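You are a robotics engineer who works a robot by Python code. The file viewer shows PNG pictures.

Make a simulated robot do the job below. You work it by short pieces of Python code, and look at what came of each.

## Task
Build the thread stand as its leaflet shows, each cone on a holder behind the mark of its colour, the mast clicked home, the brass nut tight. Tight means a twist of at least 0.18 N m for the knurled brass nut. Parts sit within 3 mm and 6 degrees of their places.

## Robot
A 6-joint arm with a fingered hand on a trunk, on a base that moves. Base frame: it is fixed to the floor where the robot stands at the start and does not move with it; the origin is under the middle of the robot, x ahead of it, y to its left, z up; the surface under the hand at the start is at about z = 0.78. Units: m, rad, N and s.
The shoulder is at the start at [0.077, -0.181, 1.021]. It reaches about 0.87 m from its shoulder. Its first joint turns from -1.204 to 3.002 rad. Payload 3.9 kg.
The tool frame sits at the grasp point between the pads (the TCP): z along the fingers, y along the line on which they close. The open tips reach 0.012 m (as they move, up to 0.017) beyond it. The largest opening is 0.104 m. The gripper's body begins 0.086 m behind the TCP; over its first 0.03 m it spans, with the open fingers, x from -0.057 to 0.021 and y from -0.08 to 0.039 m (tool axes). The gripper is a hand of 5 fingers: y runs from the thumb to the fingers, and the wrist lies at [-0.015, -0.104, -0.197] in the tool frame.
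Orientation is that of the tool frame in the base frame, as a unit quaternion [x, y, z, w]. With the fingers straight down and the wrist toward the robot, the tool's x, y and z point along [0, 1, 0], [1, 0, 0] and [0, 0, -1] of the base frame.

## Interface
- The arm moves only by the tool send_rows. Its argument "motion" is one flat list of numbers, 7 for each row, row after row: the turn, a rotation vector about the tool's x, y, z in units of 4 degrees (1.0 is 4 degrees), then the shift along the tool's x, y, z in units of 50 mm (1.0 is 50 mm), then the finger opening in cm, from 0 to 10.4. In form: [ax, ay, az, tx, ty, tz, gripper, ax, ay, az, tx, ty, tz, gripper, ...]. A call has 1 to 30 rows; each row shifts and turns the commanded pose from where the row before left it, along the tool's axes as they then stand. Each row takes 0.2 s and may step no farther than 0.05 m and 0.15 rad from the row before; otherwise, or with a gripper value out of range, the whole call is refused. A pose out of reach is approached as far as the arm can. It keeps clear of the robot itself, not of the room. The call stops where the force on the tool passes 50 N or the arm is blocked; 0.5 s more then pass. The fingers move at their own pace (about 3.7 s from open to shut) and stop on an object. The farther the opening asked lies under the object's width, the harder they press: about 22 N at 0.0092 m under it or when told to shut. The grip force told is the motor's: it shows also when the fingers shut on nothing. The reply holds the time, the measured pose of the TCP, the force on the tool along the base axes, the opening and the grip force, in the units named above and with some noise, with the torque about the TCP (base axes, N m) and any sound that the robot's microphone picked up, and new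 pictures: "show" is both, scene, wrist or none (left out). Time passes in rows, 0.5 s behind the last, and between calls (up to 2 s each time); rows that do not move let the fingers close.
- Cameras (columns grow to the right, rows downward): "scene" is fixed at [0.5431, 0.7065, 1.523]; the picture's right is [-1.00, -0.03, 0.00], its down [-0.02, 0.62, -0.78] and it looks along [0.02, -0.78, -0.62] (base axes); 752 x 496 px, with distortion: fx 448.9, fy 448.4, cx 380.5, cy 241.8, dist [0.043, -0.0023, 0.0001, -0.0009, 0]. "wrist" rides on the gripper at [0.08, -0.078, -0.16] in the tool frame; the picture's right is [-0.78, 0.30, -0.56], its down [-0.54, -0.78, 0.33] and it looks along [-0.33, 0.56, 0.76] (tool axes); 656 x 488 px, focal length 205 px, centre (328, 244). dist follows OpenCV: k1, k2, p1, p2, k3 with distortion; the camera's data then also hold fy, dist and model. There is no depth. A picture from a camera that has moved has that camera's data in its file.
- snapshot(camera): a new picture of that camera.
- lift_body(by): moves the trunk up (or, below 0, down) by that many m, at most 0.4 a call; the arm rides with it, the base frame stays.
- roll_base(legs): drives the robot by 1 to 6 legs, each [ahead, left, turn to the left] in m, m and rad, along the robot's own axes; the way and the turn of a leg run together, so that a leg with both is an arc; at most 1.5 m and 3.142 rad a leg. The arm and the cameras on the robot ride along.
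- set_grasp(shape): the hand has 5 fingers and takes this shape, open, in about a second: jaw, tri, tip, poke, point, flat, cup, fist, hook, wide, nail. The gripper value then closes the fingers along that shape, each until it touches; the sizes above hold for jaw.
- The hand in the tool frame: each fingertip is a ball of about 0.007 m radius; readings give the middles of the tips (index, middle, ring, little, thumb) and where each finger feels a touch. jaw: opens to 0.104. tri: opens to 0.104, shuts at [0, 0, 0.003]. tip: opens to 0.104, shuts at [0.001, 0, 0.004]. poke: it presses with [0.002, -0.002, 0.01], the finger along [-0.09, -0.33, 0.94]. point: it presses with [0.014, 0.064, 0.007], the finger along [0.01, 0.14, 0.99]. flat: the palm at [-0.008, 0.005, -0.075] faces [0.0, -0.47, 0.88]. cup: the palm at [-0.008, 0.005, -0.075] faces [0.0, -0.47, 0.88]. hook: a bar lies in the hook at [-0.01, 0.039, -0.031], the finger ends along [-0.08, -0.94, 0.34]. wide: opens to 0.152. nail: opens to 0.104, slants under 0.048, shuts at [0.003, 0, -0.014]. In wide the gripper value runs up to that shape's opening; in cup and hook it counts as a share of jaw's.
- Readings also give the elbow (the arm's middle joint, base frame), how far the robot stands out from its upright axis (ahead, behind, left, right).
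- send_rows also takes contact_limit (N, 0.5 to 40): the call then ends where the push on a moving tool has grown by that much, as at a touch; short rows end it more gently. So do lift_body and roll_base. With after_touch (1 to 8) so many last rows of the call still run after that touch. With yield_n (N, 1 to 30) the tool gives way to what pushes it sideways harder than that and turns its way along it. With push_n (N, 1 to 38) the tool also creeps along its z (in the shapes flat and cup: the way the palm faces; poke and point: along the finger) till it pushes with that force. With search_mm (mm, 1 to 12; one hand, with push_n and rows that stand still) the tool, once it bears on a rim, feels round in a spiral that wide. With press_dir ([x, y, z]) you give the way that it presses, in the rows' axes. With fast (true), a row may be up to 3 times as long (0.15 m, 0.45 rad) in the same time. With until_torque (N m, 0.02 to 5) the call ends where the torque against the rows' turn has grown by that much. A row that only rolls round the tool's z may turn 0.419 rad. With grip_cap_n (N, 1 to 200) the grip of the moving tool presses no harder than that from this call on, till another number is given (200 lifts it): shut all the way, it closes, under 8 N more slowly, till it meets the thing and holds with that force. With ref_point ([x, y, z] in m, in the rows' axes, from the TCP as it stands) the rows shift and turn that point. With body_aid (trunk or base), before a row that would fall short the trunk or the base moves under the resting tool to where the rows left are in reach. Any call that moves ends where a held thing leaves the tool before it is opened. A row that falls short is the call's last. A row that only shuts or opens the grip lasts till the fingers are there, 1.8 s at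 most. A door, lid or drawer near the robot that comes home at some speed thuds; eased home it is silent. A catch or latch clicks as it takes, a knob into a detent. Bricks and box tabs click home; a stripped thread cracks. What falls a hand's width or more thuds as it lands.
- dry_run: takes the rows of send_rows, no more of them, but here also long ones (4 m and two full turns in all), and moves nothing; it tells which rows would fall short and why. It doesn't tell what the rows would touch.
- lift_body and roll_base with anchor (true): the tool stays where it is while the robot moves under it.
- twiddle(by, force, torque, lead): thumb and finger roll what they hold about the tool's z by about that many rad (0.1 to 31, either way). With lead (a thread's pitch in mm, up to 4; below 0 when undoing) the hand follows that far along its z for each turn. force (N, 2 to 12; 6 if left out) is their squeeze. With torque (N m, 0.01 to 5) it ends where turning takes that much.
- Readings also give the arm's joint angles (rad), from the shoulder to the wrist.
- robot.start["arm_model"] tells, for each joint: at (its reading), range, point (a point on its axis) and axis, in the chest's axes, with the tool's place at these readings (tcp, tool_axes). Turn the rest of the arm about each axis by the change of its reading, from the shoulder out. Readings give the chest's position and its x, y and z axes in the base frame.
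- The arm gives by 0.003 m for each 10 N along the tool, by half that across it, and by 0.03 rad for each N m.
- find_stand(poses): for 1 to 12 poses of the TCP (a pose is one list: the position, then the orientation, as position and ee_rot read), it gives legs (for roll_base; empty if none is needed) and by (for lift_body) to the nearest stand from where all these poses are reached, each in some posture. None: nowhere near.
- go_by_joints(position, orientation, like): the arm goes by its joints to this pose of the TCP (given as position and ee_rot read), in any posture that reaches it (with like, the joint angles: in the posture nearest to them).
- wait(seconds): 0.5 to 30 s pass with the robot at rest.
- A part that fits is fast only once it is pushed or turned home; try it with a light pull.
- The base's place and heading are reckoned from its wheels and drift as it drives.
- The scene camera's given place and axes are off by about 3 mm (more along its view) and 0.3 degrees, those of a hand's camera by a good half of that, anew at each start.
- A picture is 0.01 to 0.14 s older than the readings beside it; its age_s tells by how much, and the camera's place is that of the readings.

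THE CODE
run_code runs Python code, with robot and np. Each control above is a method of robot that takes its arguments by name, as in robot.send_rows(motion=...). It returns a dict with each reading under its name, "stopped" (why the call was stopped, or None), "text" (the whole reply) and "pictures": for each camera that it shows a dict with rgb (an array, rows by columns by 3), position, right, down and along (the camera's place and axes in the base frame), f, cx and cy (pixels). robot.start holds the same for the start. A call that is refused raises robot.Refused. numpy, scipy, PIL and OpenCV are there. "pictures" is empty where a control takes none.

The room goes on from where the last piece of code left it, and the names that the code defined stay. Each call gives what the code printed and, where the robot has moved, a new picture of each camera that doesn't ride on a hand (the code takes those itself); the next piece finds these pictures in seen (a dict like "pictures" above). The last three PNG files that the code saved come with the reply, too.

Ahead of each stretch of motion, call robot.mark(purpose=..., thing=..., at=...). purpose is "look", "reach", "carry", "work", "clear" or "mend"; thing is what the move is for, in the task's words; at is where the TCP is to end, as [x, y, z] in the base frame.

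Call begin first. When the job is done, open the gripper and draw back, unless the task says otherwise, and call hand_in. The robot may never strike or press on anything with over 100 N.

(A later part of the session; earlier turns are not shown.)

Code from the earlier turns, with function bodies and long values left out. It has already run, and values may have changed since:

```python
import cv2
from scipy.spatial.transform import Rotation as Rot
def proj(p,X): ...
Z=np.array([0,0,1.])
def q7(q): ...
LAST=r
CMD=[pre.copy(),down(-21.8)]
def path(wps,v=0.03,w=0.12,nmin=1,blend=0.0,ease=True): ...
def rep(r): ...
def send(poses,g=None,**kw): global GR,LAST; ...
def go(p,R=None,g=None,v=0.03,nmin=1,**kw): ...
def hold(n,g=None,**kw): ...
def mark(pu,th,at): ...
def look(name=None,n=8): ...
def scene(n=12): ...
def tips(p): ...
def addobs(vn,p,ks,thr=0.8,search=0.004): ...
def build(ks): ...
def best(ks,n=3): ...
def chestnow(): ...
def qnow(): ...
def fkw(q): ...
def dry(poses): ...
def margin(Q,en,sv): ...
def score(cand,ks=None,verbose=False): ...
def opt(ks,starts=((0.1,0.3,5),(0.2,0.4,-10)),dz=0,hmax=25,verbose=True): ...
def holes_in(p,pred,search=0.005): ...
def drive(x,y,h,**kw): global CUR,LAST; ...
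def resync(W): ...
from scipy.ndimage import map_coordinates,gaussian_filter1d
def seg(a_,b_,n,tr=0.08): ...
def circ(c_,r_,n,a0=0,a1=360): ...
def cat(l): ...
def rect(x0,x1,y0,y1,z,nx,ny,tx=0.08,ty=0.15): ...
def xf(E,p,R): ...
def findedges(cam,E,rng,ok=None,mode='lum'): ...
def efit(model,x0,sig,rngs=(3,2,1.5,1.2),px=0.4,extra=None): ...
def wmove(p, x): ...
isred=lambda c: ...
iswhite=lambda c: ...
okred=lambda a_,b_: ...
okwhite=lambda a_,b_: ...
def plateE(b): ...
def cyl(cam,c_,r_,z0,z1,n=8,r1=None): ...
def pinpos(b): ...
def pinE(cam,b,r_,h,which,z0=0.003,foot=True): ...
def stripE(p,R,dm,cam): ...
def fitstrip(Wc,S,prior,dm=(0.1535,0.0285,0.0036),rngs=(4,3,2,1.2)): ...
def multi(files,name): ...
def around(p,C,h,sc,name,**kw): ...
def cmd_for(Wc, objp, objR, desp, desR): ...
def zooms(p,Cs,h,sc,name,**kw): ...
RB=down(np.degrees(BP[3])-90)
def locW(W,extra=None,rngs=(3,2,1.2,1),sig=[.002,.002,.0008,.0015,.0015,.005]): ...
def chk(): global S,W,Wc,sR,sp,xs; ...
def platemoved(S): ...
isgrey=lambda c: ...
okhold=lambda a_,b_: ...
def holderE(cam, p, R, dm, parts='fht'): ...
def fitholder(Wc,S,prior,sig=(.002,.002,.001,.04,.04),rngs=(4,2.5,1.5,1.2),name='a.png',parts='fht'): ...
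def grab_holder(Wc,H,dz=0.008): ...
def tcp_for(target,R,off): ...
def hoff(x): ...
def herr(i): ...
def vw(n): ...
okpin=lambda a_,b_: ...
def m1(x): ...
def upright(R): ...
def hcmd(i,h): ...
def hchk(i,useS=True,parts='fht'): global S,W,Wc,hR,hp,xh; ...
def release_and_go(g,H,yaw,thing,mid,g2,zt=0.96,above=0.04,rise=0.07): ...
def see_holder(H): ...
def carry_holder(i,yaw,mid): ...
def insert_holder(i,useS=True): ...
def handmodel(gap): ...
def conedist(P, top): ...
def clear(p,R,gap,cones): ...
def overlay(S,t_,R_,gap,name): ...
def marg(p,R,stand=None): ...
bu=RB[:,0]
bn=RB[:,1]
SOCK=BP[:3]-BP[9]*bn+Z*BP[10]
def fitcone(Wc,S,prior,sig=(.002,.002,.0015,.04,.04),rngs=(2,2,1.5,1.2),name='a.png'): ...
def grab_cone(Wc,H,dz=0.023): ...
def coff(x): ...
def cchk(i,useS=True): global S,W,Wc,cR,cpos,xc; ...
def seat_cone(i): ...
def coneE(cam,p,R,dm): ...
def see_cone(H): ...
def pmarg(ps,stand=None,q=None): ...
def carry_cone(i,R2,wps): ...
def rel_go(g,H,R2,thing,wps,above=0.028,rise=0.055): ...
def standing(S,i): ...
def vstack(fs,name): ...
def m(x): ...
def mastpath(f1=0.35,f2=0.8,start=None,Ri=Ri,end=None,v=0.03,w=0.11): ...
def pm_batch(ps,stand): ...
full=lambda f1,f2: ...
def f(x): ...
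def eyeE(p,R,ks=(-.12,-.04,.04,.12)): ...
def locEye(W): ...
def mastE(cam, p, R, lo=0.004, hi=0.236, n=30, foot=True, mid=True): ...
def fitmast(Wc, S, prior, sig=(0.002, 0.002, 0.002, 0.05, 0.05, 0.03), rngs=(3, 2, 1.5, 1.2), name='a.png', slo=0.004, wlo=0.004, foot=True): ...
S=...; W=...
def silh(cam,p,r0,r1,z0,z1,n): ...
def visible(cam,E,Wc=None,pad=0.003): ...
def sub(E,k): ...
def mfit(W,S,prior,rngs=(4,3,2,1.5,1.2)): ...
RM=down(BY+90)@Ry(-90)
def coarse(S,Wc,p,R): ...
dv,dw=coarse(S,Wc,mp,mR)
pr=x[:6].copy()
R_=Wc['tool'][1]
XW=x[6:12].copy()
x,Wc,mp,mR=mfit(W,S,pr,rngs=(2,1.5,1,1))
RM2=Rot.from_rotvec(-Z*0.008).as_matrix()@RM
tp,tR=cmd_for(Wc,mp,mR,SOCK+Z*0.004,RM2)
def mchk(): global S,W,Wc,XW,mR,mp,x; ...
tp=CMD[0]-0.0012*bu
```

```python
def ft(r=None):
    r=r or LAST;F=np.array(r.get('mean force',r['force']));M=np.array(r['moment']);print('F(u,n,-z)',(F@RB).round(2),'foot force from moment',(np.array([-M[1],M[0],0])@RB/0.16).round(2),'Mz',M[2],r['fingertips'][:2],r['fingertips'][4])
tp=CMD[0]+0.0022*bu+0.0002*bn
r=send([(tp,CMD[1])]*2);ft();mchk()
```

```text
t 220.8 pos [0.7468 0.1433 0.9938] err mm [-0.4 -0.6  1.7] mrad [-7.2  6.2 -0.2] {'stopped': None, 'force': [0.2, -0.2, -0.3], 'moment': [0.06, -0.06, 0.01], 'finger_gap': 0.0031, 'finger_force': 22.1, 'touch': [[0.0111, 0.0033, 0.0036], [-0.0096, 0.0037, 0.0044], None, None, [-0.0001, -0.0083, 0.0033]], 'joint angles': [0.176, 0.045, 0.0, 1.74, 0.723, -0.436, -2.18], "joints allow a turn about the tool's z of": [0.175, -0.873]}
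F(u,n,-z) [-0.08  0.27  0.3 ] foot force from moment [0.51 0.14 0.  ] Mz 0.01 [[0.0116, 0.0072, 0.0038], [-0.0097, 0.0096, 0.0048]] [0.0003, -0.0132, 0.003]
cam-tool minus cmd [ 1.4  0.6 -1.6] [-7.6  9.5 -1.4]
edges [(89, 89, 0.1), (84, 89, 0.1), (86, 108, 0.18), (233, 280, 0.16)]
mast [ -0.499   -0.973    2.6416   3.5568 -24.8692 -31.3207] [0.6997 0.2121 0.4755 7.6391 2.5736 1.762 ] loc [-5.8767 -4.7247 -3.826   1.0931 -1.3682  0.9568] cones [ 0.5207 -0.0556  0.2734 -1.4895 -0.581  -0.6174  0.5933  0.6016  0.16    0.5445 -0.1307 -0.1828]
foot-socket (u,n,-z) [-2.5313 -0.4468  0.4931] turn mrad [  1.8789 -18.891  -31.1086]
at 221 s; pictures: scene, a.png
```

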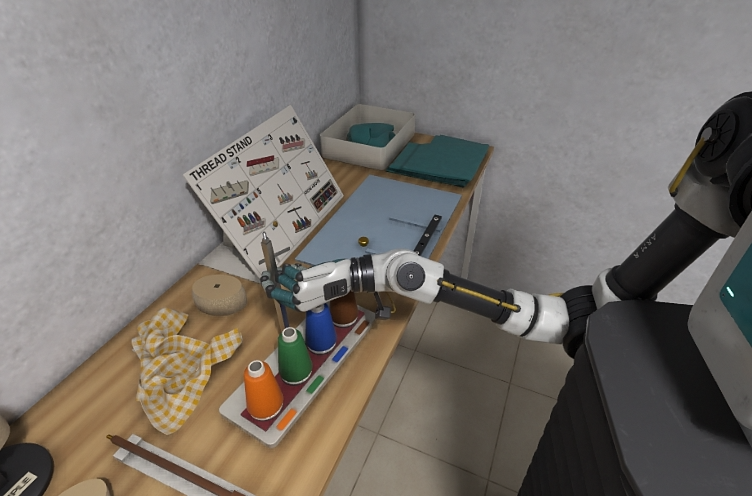

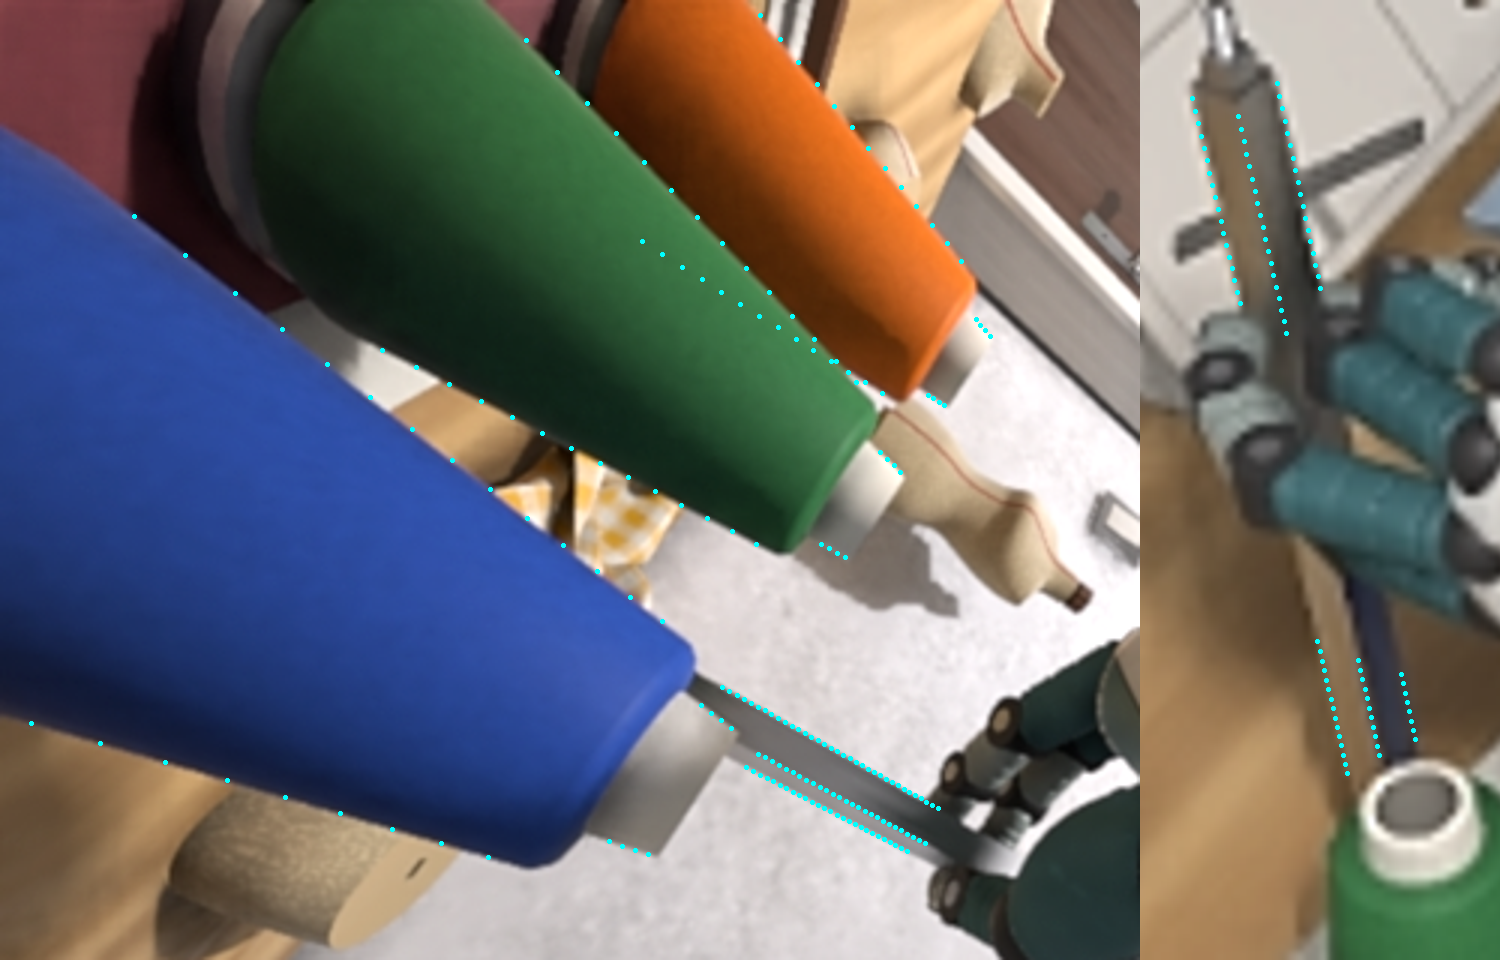

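```python
tp,tR=cmd_for(Wc,mp-0.0008*bu,mR,SOCK+Z*0.0025,Rot.from_rotvec(Z*0.01).as_matrix()@RM)
r=send([(CMD[0]+Z*0.003,CMD[1]),(tp,tR)]);ft();mchk()
```

```text
t 221.7 pos [0.7482 0.1435 0.9949] err mm [ 0.7 -0.6 -0.2] mrad [-7.5  9.1  0.4] {'stopped': None, 'force': [-0.3, 0.0, 0.1], 'moment': [0.03, 0.0, -0.01], 'finger_gap': 0.0027, 'finger_force': 22.1, 'touch': [[0.0102, 0.0019, 0.0032], [-0.0099, 0.0052, 0.0039], None, None, [-0.0006, -0.0094, 0.0029]], 'joint angles': [0.175, 0.028, 0.0, 1.74, 0.689, -0.415, -2.152], "joints allow a turn about the tool's z of": [0.175, -0.873]}
F(u,n,-z) [-0.15 -0.26 -0.1 ] foot force from moment [ 0.16 -0.09  0.  ] Mz -0.01 [[0.0109, 0.0059, 0.0036], [-0.0088, 0.0097, 0.003]] [-0.0017, -0.013, 0.0022]
cam-tool minus cmd [ 1.1 -0.1 -1.6] [-8.2  9.1 -0.7]
edges [(25, 95, 0.47), (42, 91, 0.35), (86, 108, 0.1), (225, 280, 0.19)]
mast [ -0.4549  -0.05     1.56    12.3799 -23.2673 -73.0584] [ 0.699   0.2624  0.524  17.3726  4.3701  3.1475] loc [-5.1021 -3.5485 -3.8571 -0.1754  0.2453  1.6655] cones [ 0.8274 -0.0282  0.2211 -1.2552 -0.6166 -0.5949  0.593   0.5902  0.0461  0.5056 -0.2034 -0.2652]
foot-socket (u,n,-z) [-4.5992 -1.1354 -2.6759] turn mrad [  1.6173 -44.0917  -3.0798]
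at 222 s; pictures: scene, a.png
```

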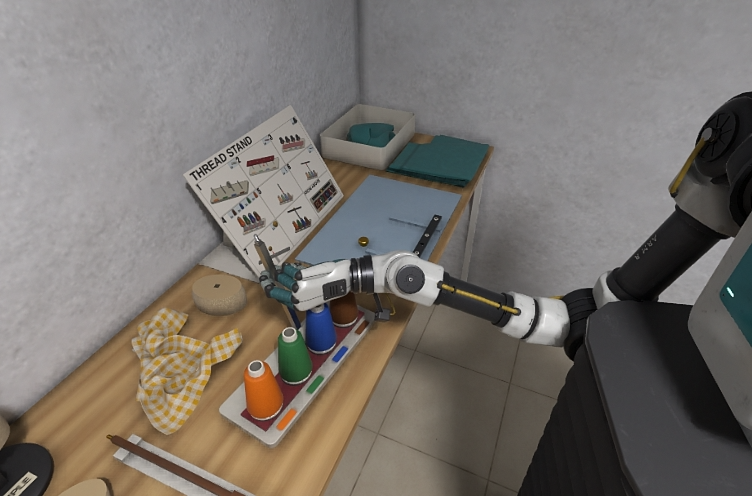

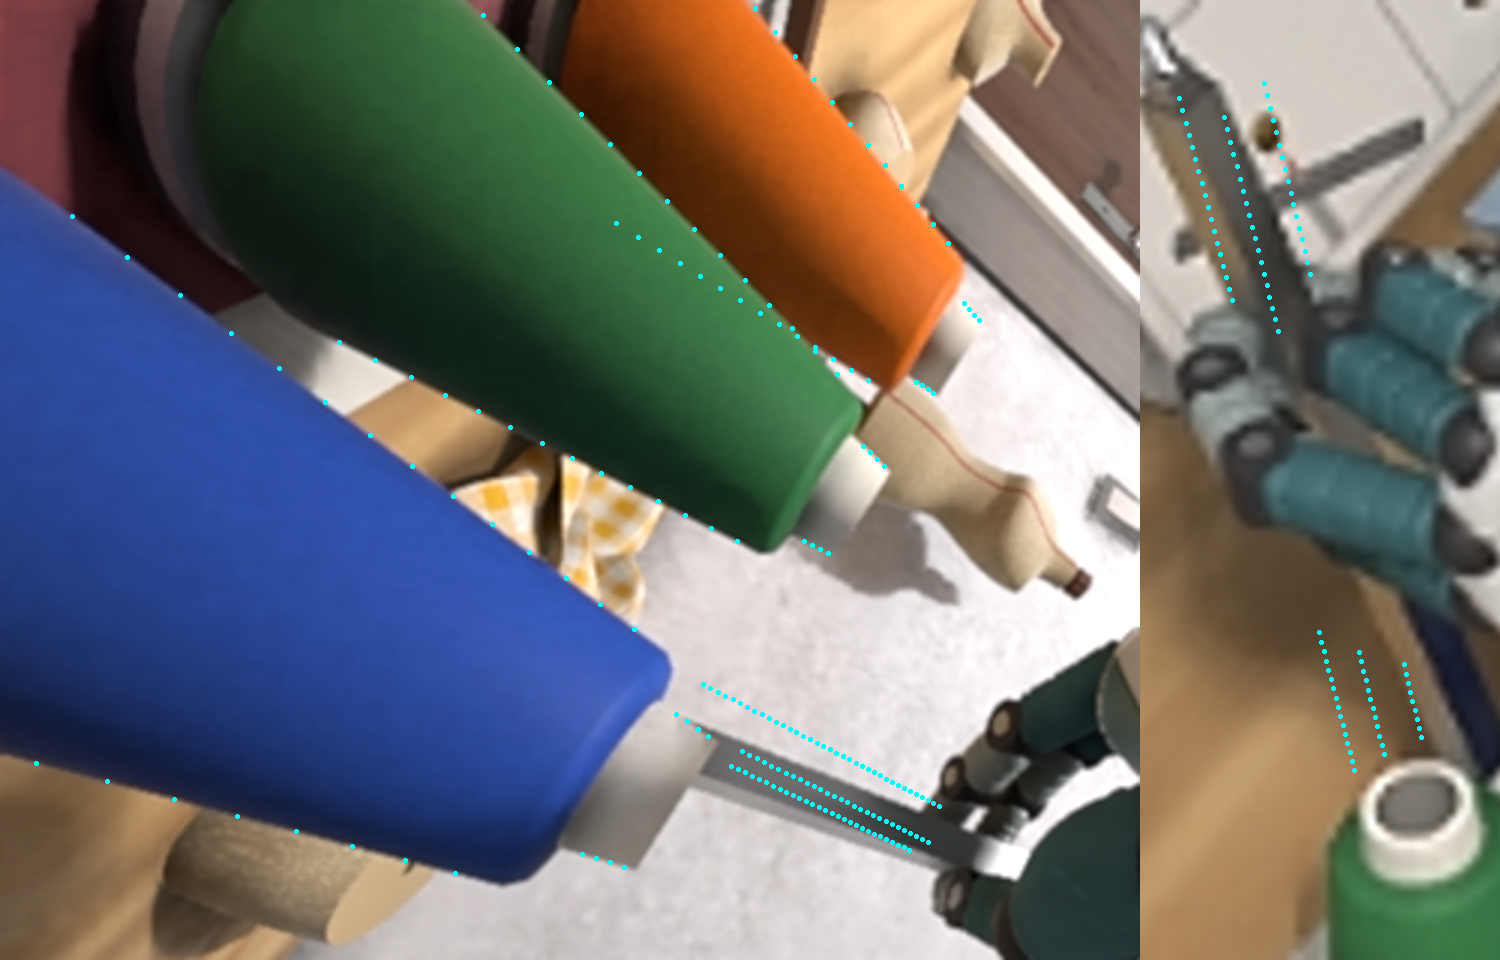

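```python
XW=np.r_[x[6:9],0.001,0,0.001]
r=robot.wait(seconds=1.0);LAST=r;rep(r);ft();W=look();S=scene()
def scoreW(Wc,xx):
    t_,R_=Wc['tool'];R=R_@Rot.from_rotvec(xx[3:6]).as_matrix();p=t_+R_@xx[:3]+0.16*R[:,0]
    out=0
    for cam,E,g in((Wc,mastE(Wc,p,R,0.085,0.14,20,False),GW),(S,cat([mastE(S,p,R,0.03,0.07,10,False),mastE(S,p,R,0.19,0.235,10,False)]),GS)):
        out+=np.sqrt(map_coordinates(g,proj(cam,E[0]).T[::-1],order=1)).mean()
    return out
def gmag(p):
    g=p['rgb'].astype(np.float32)@np.float32([.3,.59,.11]);return np.hypot(cv2.Sobel(g,cv2.CV_32F,1,0),cv2.Sobel(g,cv2.CV_32F,0,1))
def mcoarse(W,S,x):
    global GW,GS
    GW=gmag(W);GS=gmag(S);Wc=wmove(W,XW)
    c_=[np.array([-0.0005,y_,0.0025,0,a_,b_]) for y_ in(-0.004,-0.003,-0.002,-0.001,0,0.001) for a_ in np.arange(-.2,.15,.012) for b_ in np.arange(-.32,.15,.008)]
    return max(c_,key=lambda v:scoreW(Wc,v))
pr=mcoarse(W,S,x);print(pr)
x,Wc,mp,mR=mfit(W,S,pr,rngs=(2,1.5,1,1))
```

```text
t 222.7 pos [0.7478 0.1432 0.9952] err mm [ 0.3 -0.9  0.1] mrad [-6.4  7.4  1.4] {'stopped': None, 'force': [0.5, 0.0, -0.9], 'mean force': [-0.01, -0.32, -1.07], 'moment': [0.0, -0.03, 0.0], 'finger_gap': 0.0033, 'finger_force': 21.6, 'touch': [[0.0094, 0.0014, 0.0044], [-0.0087, 0.0047, 0.0038], None, None, [0.0004, -0.0084, 0.0035]], 'joint angles': [0.175, 0.028, 0.0, 1.742, 0.688, -0.417, -2.15]}
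F(u,n,-z) [-0.28  0.15  1.07] foot force from moment [0.09 0.16 0.  ] Mz 0.0 [[0.0107, 0.0059, 0.0037], [-0.0094, 0.0094, 0.004]] [-0.0013, -0.0136, 0.0027]
cam-tool minus cmd [ 0.8 -0.3 -1.3] [-8.3  8.8 -0.7]
[-0.0005 -0.002   0.0025  0.      0.004  -0.12  ]
edges [(87, 88, 0.1), (80, 85, 0.09), (88, 108, 0.12), (224, 280, 0.13)]
mast [  -0.4696   -1.524     2.406    -2.345    -4.0144 -128.9995] [0.6972 0.2209 0.4909 7.0857 2.9562 1.7716] loc [-5.8344 -3.7732 -3.7117  0.7078 -0.7861  0.5138] cones [ 0.7837 -0.2055  0.2267 -1.4115 -0.5998 -0.5921  0.5838  0.6055  0.1424  0.5331 -0.138  -0.1301]
foot-socket (u,n,-z) [-15.7564  -3.6593  -3.6858] turn mrad [ 19.431  -98.6775 -17.6526]
at 223 s; pictures: scene, a.png
```

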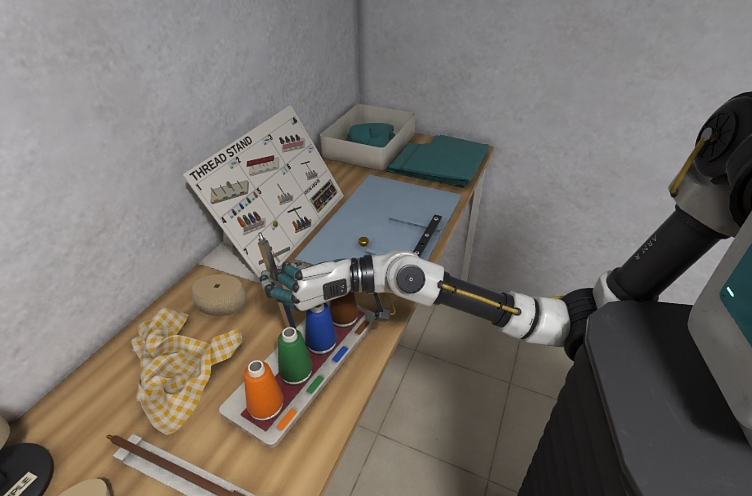

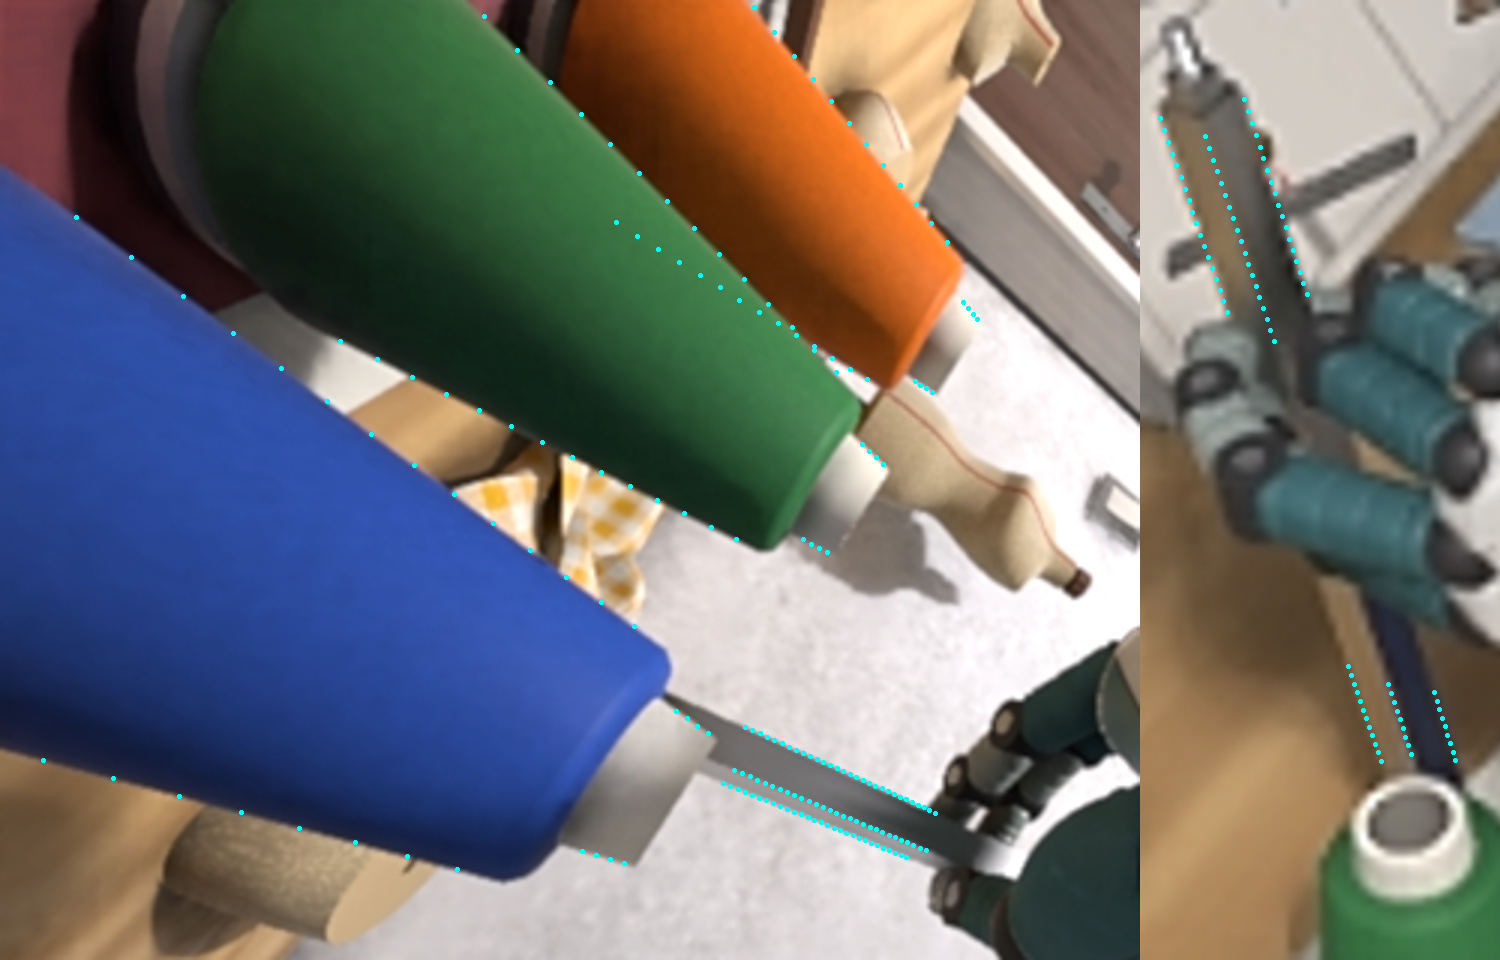

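```python
def mchk():
    global W,S,x,Wc,mp,mR,XW
    W=look();S=scene();XW=np.r_[-0.0055,-0.004,-0.0036,0.001,0,0.001];x,Wc,mp,mR=mfit(W,S,mcoarse(W,S,x),rngs=(2,1.5,1,1))
r=robot.wait(seconds=0.7);LAST=r;ft();mchk()
```

```text
F(u,n,-z) [0.21 0.18 1.11] foot force from moment [0.2 0.1 0. ] Mz 0.0 [[0.0061, 0.0081, 0.0038], [-0.0089, 0.0085, 0.0029]] [0.0008, -0.0134, 0.003]
cam-tool minus cmd [ 0.8 -0.3 -1.2] [-8.3  8.9 -0.7]
edges [(96, 96, 0.1), (93, 97, 0.1), (86, 108, 0.11), (222, 280, 0.11)]
mast [ -0.5013  -1.0624   2.575   -8.2512 -42.479    9.1124] [0.6998 0.2137 0.4682 7.4089 2.3968 1.6635] loc [-5.9857 -3.7676 -4.0531  0.6328 -0.8034 -0.3035] cones [ 0.6884 -0.0706  0.1975 -1.4191 -0.6039 -0.5552  0.5777  0.6214  0.1287  0.5087 -0.1791 -0.1761]
foot-socket (u,n,-z) [ 6.7945  2.1796 -2.8229] turn mrad [-18.1733  39.6669 -20.4717]
at 223 s; pictures: scene, a.png
```

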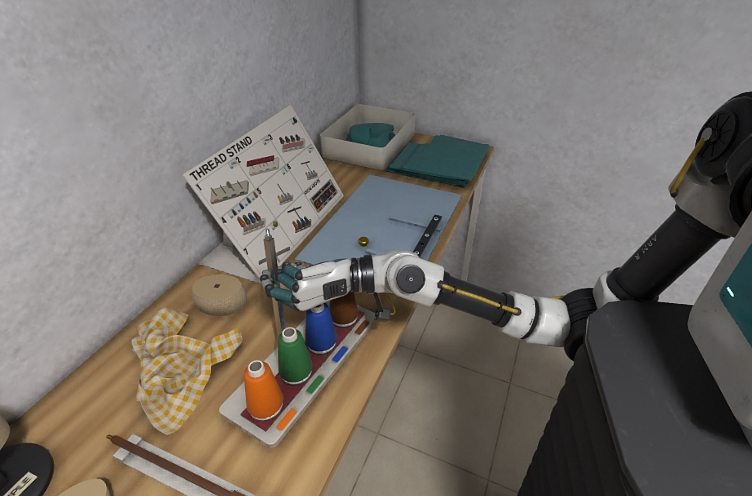

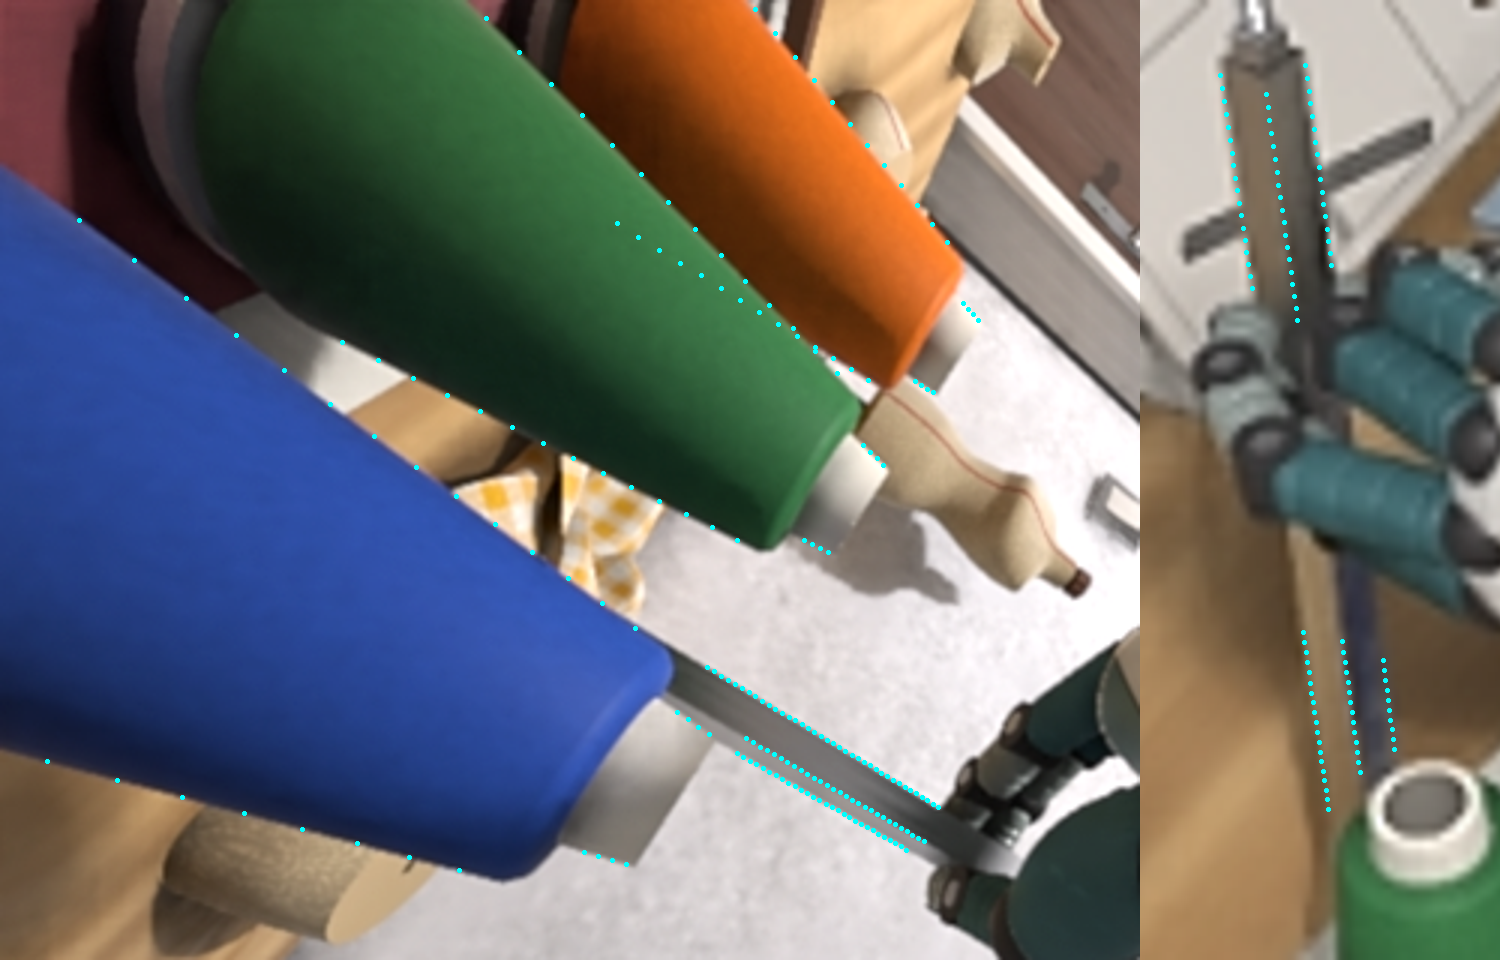

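```python
r=robot.wait(seconds=1.0);LAST=r;ft();mchk()
```

```text
F(u,n,-z) [ 0.1  -0.15  0.95] foot force from moment [-0.05 -0.33  0.  ] Mz -0.02 [[0.0044, 0.0116, 0.0053], [-0.0093, 0.0079, 0.0041]] [0.0037, -0.0099, 0.0034]
cam-tool minus cmd [ 0.8 -0.3 -1.3] [-8.7  9.1 -0.7]
edges [(26, 109, 0.32), (115, 126, 0.2), (87, 108, 0.1), (225, 280, 0.11)]
mast [  -0.4673    0.6002    2.4805   78.9539 -199.2516  156.9224] [ 0.6922  0.3291  0.5383 12.6637  3.2144  3.5737] loc [-5.1053 -3.5143 -3.7413  0.0454  0.7522  0.9429] cones [ 0.6133 -0.1438  0.2088 -1.1452 -0.6126 -0.5531  0.5988  0.5594  0.0298  0.4969 -0.2087 -0.2932]
foot-socket (u,n,-z) [31.1836 28.0383 -8.046 ] turn mrad [-171.6578  185.5701   69.6173]
at 224 s; pictures: scene, a.png
```

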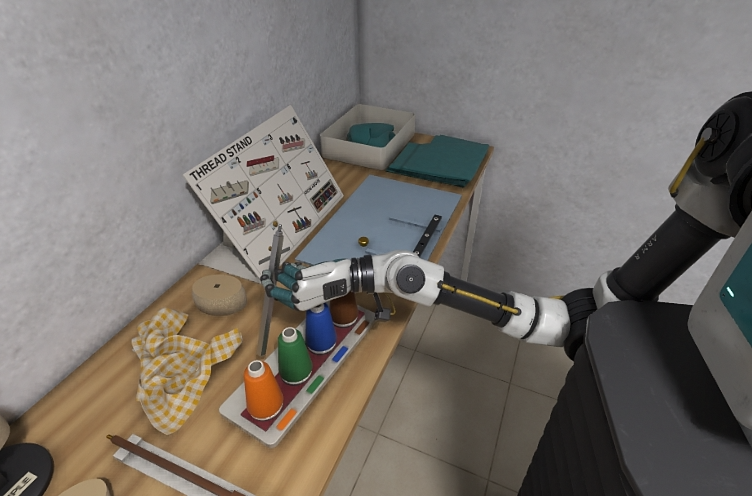

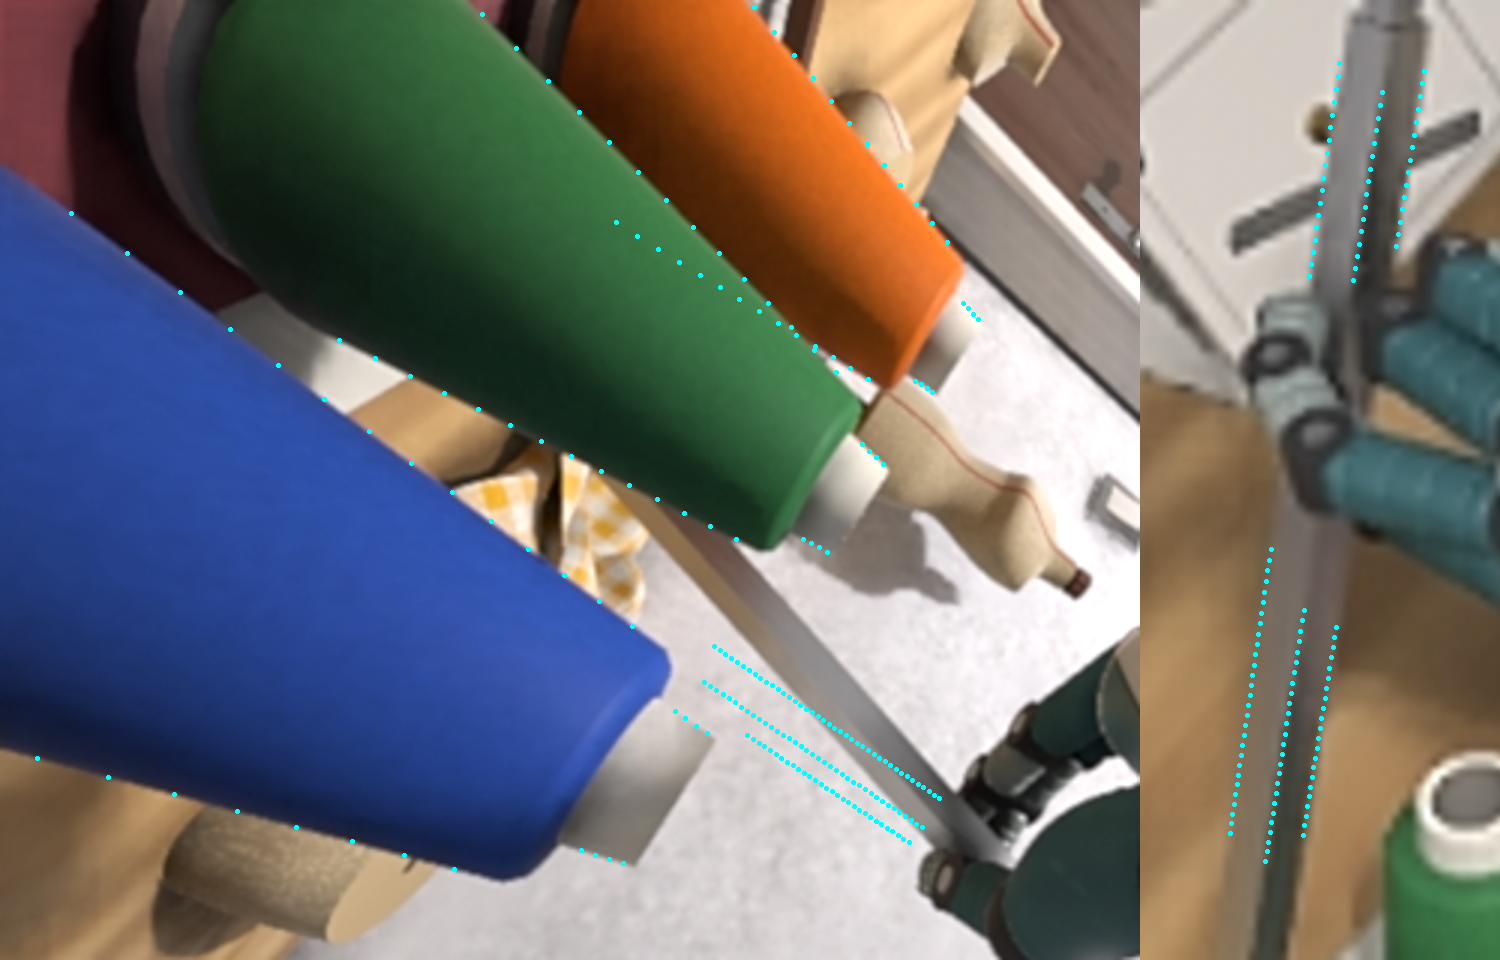

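```python
mark('mend','mast',CMD[0])
r=hold(2,g=0,grip_cap_n=11);ft()
def mcoarse(W,S,x):
    global GW,GS
    GW=gmag(W);GS=gmag(S);Wc=wmove(W,XW)
    c_=[np.array([-0.0005,y_,0.0025,0,a_,b_]) for y_ in(-0.003,-0.0015,0,0.0015,0.003) for a_ in np.arange(-.25,.15,.012) for b_ in np.arange(-.32,.5,.008)]
    return max(c_,key=lambda v:scoreW(Wc,v))
mchk()
```

```text
t 225.3 pos [0.7478 0.1432 0.9952] err mm [ 0.3 -0.9  0.1] mrad [-6.5  7.4 -1.3] {'stopped': None, 'force': [0.5, 0.8, -1.1], 'mean force': [-0.17, -0.08, -0.98], 'moment': [-0.01, -0.02, 0.0], 'finger_gap': 0.004, 'finger_force': 12.2, 'touch': [[0.0082, 0.0031, 0.004], [-0.0094, 0.0068, 0.0039], None, None, [-0.0008, -0.0072, 0.0025]], 'joint angles': [0.175, 0.028, 0.0, 1.742, 0.688, -0.417, -2.15], "joints allow a turn about the tool's z of": [0.175, -0.873]}
F(u,n,-z) [-0.15 -0.11  0.98] foot force from moment [0.01 0.14 0.  ] Mz 0.0 [[0.0091, 0.0083, 0.0039], [-0.0081, 0.0122, 0.0048]] [-0.0026, -0.0119, 0.0031]
cam-tool minus cmd [ 0.8 -0.4 -1.2] [-8.3  8.7 -0.7]
edges [(92, 92, 0.1), (71, 73, 0.0), (86, 108, 0.12), (220, 280, 0.11)]
mast [  -0.5639   -0.5414    2.827    64.5295   35.2977 -263.2224] [0.6885 0.26   0.5309 6.8036 3.5188 1.5531] loc [-5.8156 -3.6451 -2.9227 -0.0441 -0.2378  0.0939] cones [ 0.7045 -0.2105  0.1575 -1.3855 -0.6125 -0.5743  0.5942  0.5974  0.2552  0.669  -0.0641 -0.0949]
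foot-socket (u,n,-z) [-35.8431 -10.5306  -8.5571] turn mrad [  58.7836 -234.826    47.4717]
at 225 s; pictures: scene, a.png
```

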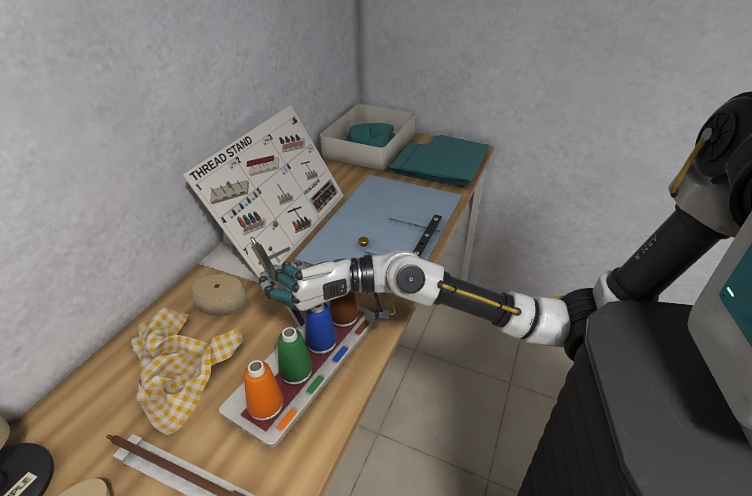

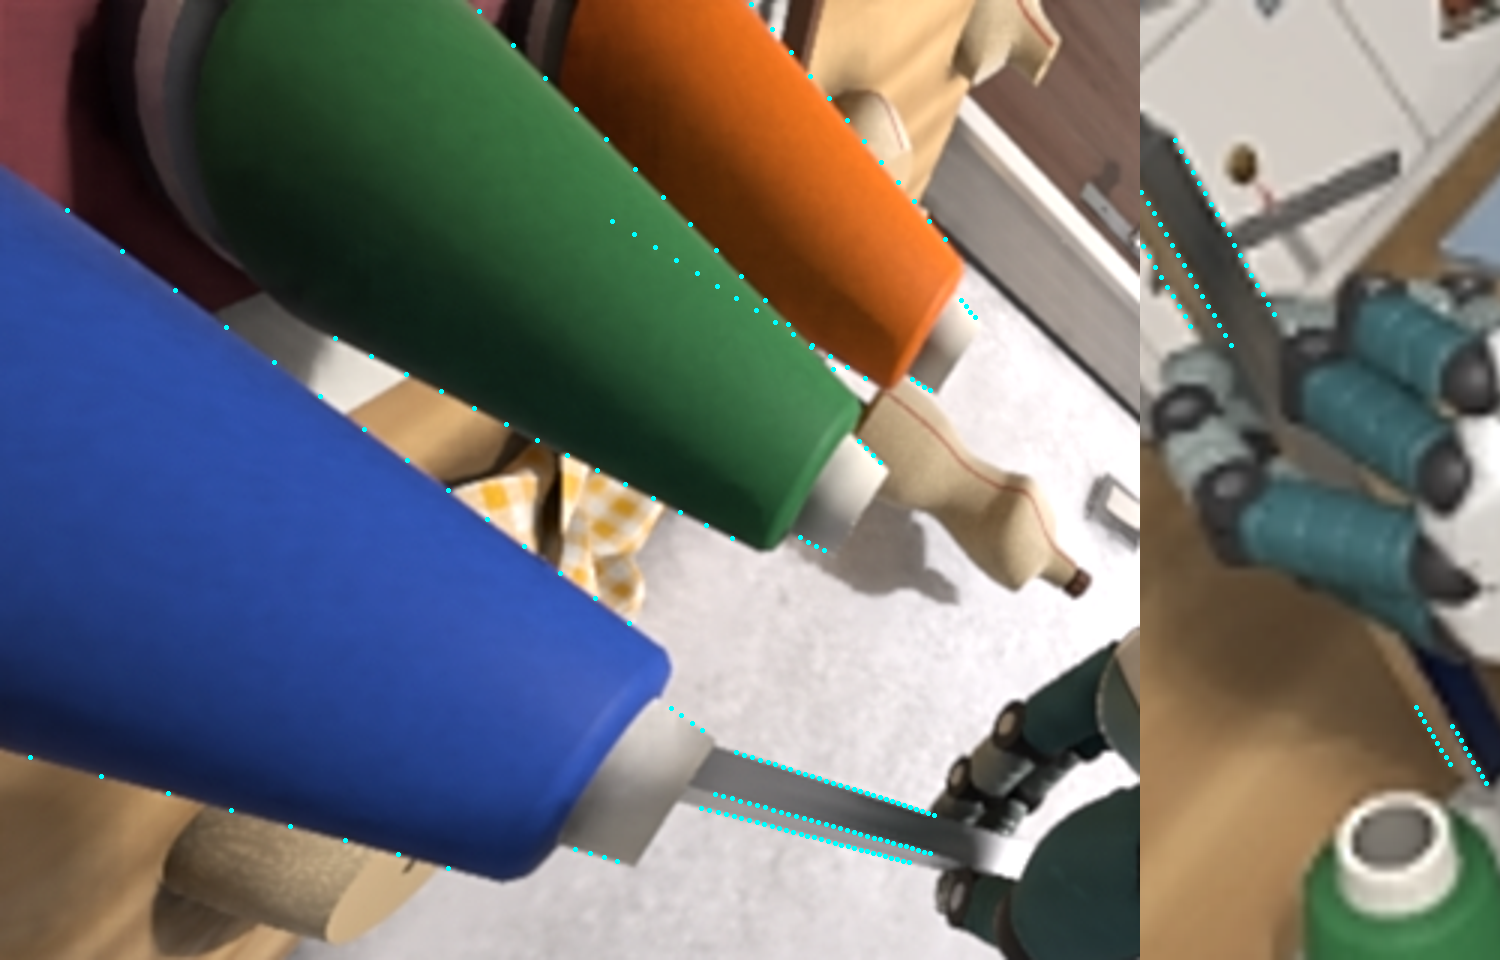

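```python
r=robot.wait(seconds=1.5);LAST=r;print(r['finger_force']);ft();mchk()
r=robot.wait(seconds=0.6);LAST=r;print(r['finger_force']);ft();mchk()
```

```text
11.3
F(u,n,-z) [-0.12 -0.03  0.83] foot force from moment [-0.06 -0.11  0.  ] Mz -0.02 [[0.0093, 0.0085, 0.0032], [-0.0075, 0.0115, 0.0043]] [-0.0007, -0.0128, 0.0029]
cam-tool minus cmd [ 0.8 -0.4 -1.3] [-8.3  8.7 -0.7]
edges [(90, 90, 0.1), (82, 85, 0.09), (87, 108, 0.12), (222, 280, 0.11)]
mast [  -0.5201   -0.2738    2.5761   42.759    12.2071 -153.0774] [0.6962 0.2284 0.4932 7.0791 3.0234 1.7009] loc [-5.7998 -3.7487 -3.4619  0.7944 -0.657   0.7232] cones [ 0.6958 -0.1823  0.2415 -1.3991 -0.6059 -0.5688  0.5874  0.6042  0.1682  0.5796 -0.0869 -0.0929]
foot-socket (u,n,-z) [-18.2939  -6.5669  -4.5448] turn mrad [  36.2278 -123.3691   26.7261]
10.9
F(u,n,-z) [0.32 0.   0.69] foot force from moment [0.12 0.08 0.  ] Mz 0.0 [[0.0093, 0.0085, 0.0032], [-0.008, 0.0102, 0.0043]] [0.0017, -0.0134, 0.0032]
cam-tool minus cmd [ 0.8 -0.4 -1.3] [-8.3  8.7 -0.7]
edges [(95, 96, 0.1), (84, 87, 0.1), (88, 108, 0.15), (220, 280, 0.11)]
mast [ -0.5139  -0.3459   2.5877  31.2337   0.3738 -82.8654] [0.6989 0.2107 0.4746 7.2586 2.5863 1.5678] loc [-5.7966 -3.7775 -3.6566  0.964  -0.8014  0.5297] cones [ 0.7386 -0.1789  0.2038 -1.3953 -0.5902 -0.5818  0.5836  0.5935  0.1528  0.5387 -0.1239 -0.1372]
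foot-socket (u,n,-z) [-7.1817 -4.5154 -3.2918] turn mrad [ 24.7149 -52.7165  16.4201]
at 227 s; pictures: scene, a.png
```

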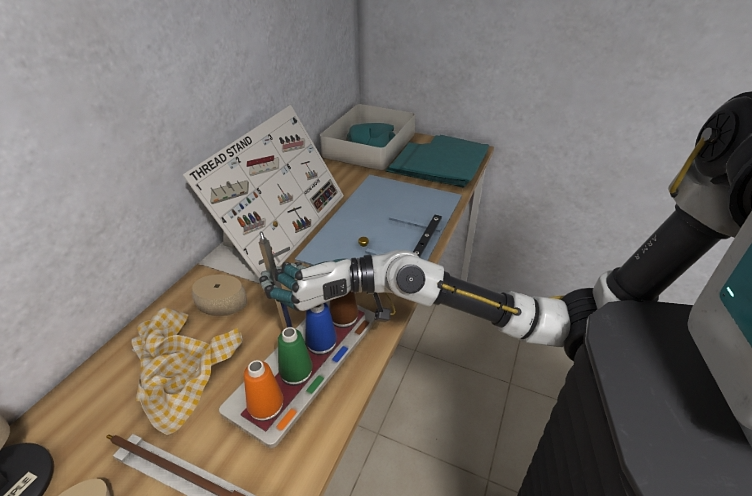

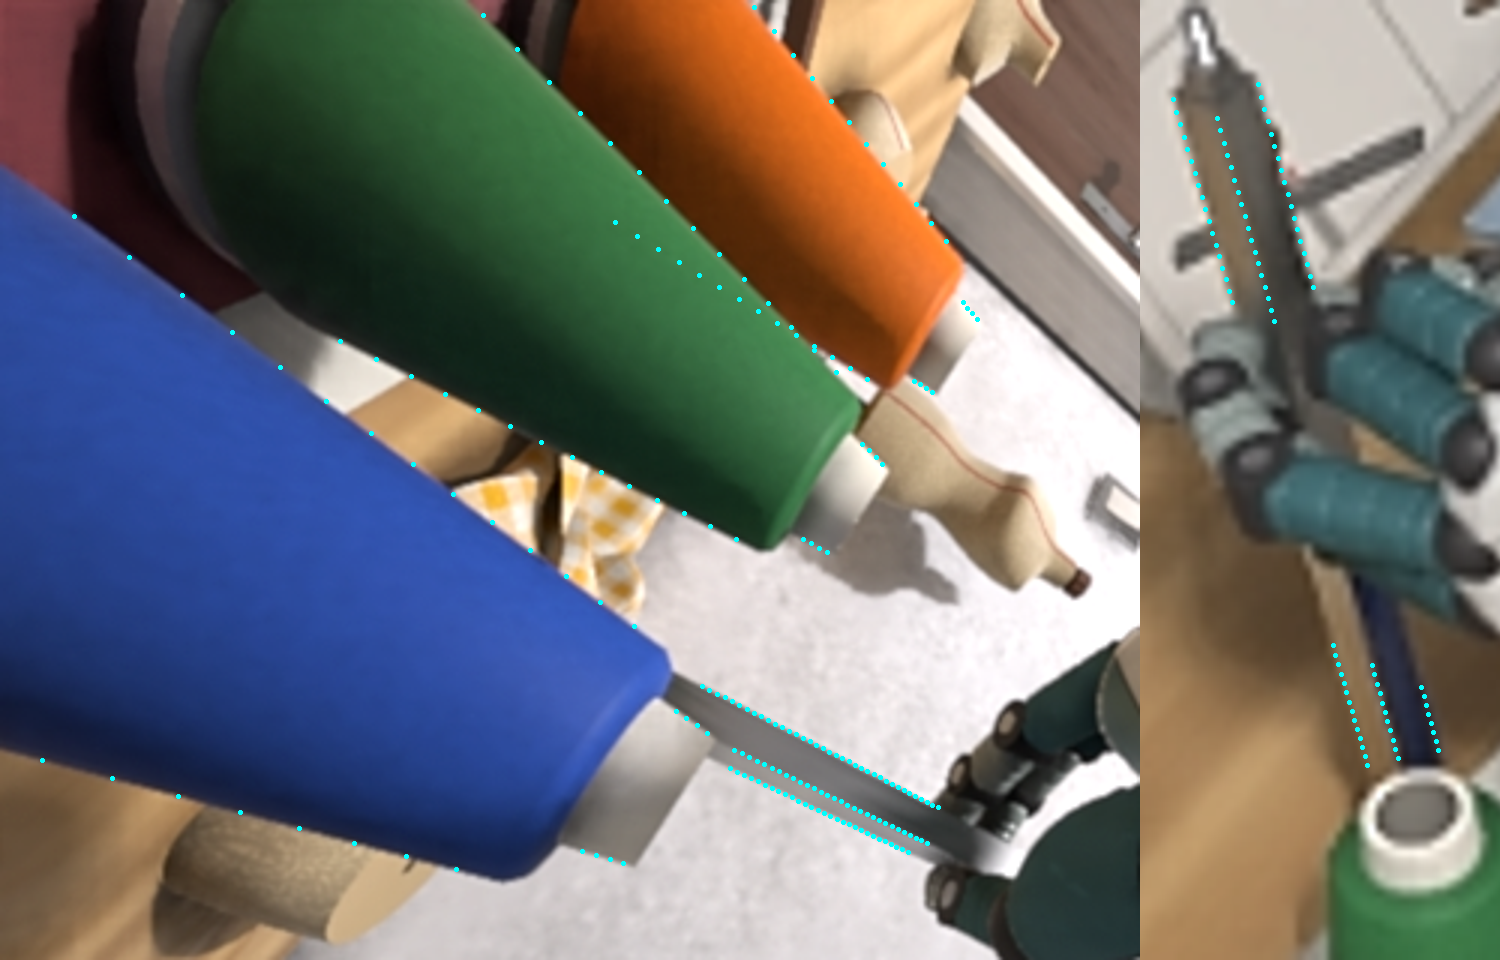

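```python
import io,contextlib
def quiet(f,*a,**k):
    with contextlib.redirect_stdout(io.StringIO()): return f(*a,**k)
for s_ in(2.0,0.5,0.5,0.5):
    r=robot.wait(seconds=s_);LAST=r;quiet(mchk);print(r['time_s'],r['finger_force'],x[:6]*1000,(mp-SOCK)@RB*1000,r['fingertips'][0],r['fingertips'][1],r['fingertips'][4])
```

```text
229.4 10.7 [ -0.5145  -0.3591   2.5682  32.9538  -0.7843 -82.2879] [-7.099  -4.3702 -3.2699] [0.0093, 0.0085, 0.0032] [-0.008, 0.0102, 0.0043] [0.0017, -0.0134, 0.0032]
229.9 10.7 [ -0.5136  -0.3375   2.6257  33.2876  -0.9996 -82.1276] [-7.1088 -4.312  -3.236 ] [0.0093, 0.0085, 0.0032] [-0.008, 0.0102, 0.0043] [0.0017, -0.0134, 0.0032]
230.4 11.5 [ -0.5134  -0.3328   2.6334  33.1608  -0.8434 -82.2418] [-7.1127 -4.3229 -3.249 ] [0.0093, 0.0085, 0.0032] [-0.008, 0.0102, 0.0043] [0.0017, -0.0134, 0.0032]
230.9 10.6 [ -0.5126  -0.3171   2.6799  33.2127  -0.6327 -82.2317] [-7.1344 -4.3439 -3.2329] [0.0093, 0.0085, 0.0032] [-0.008, 0.0102, 0.0043] [0.0017, -0.0134, 0.0032]
at 231 s; pictures: scene, a.png
```

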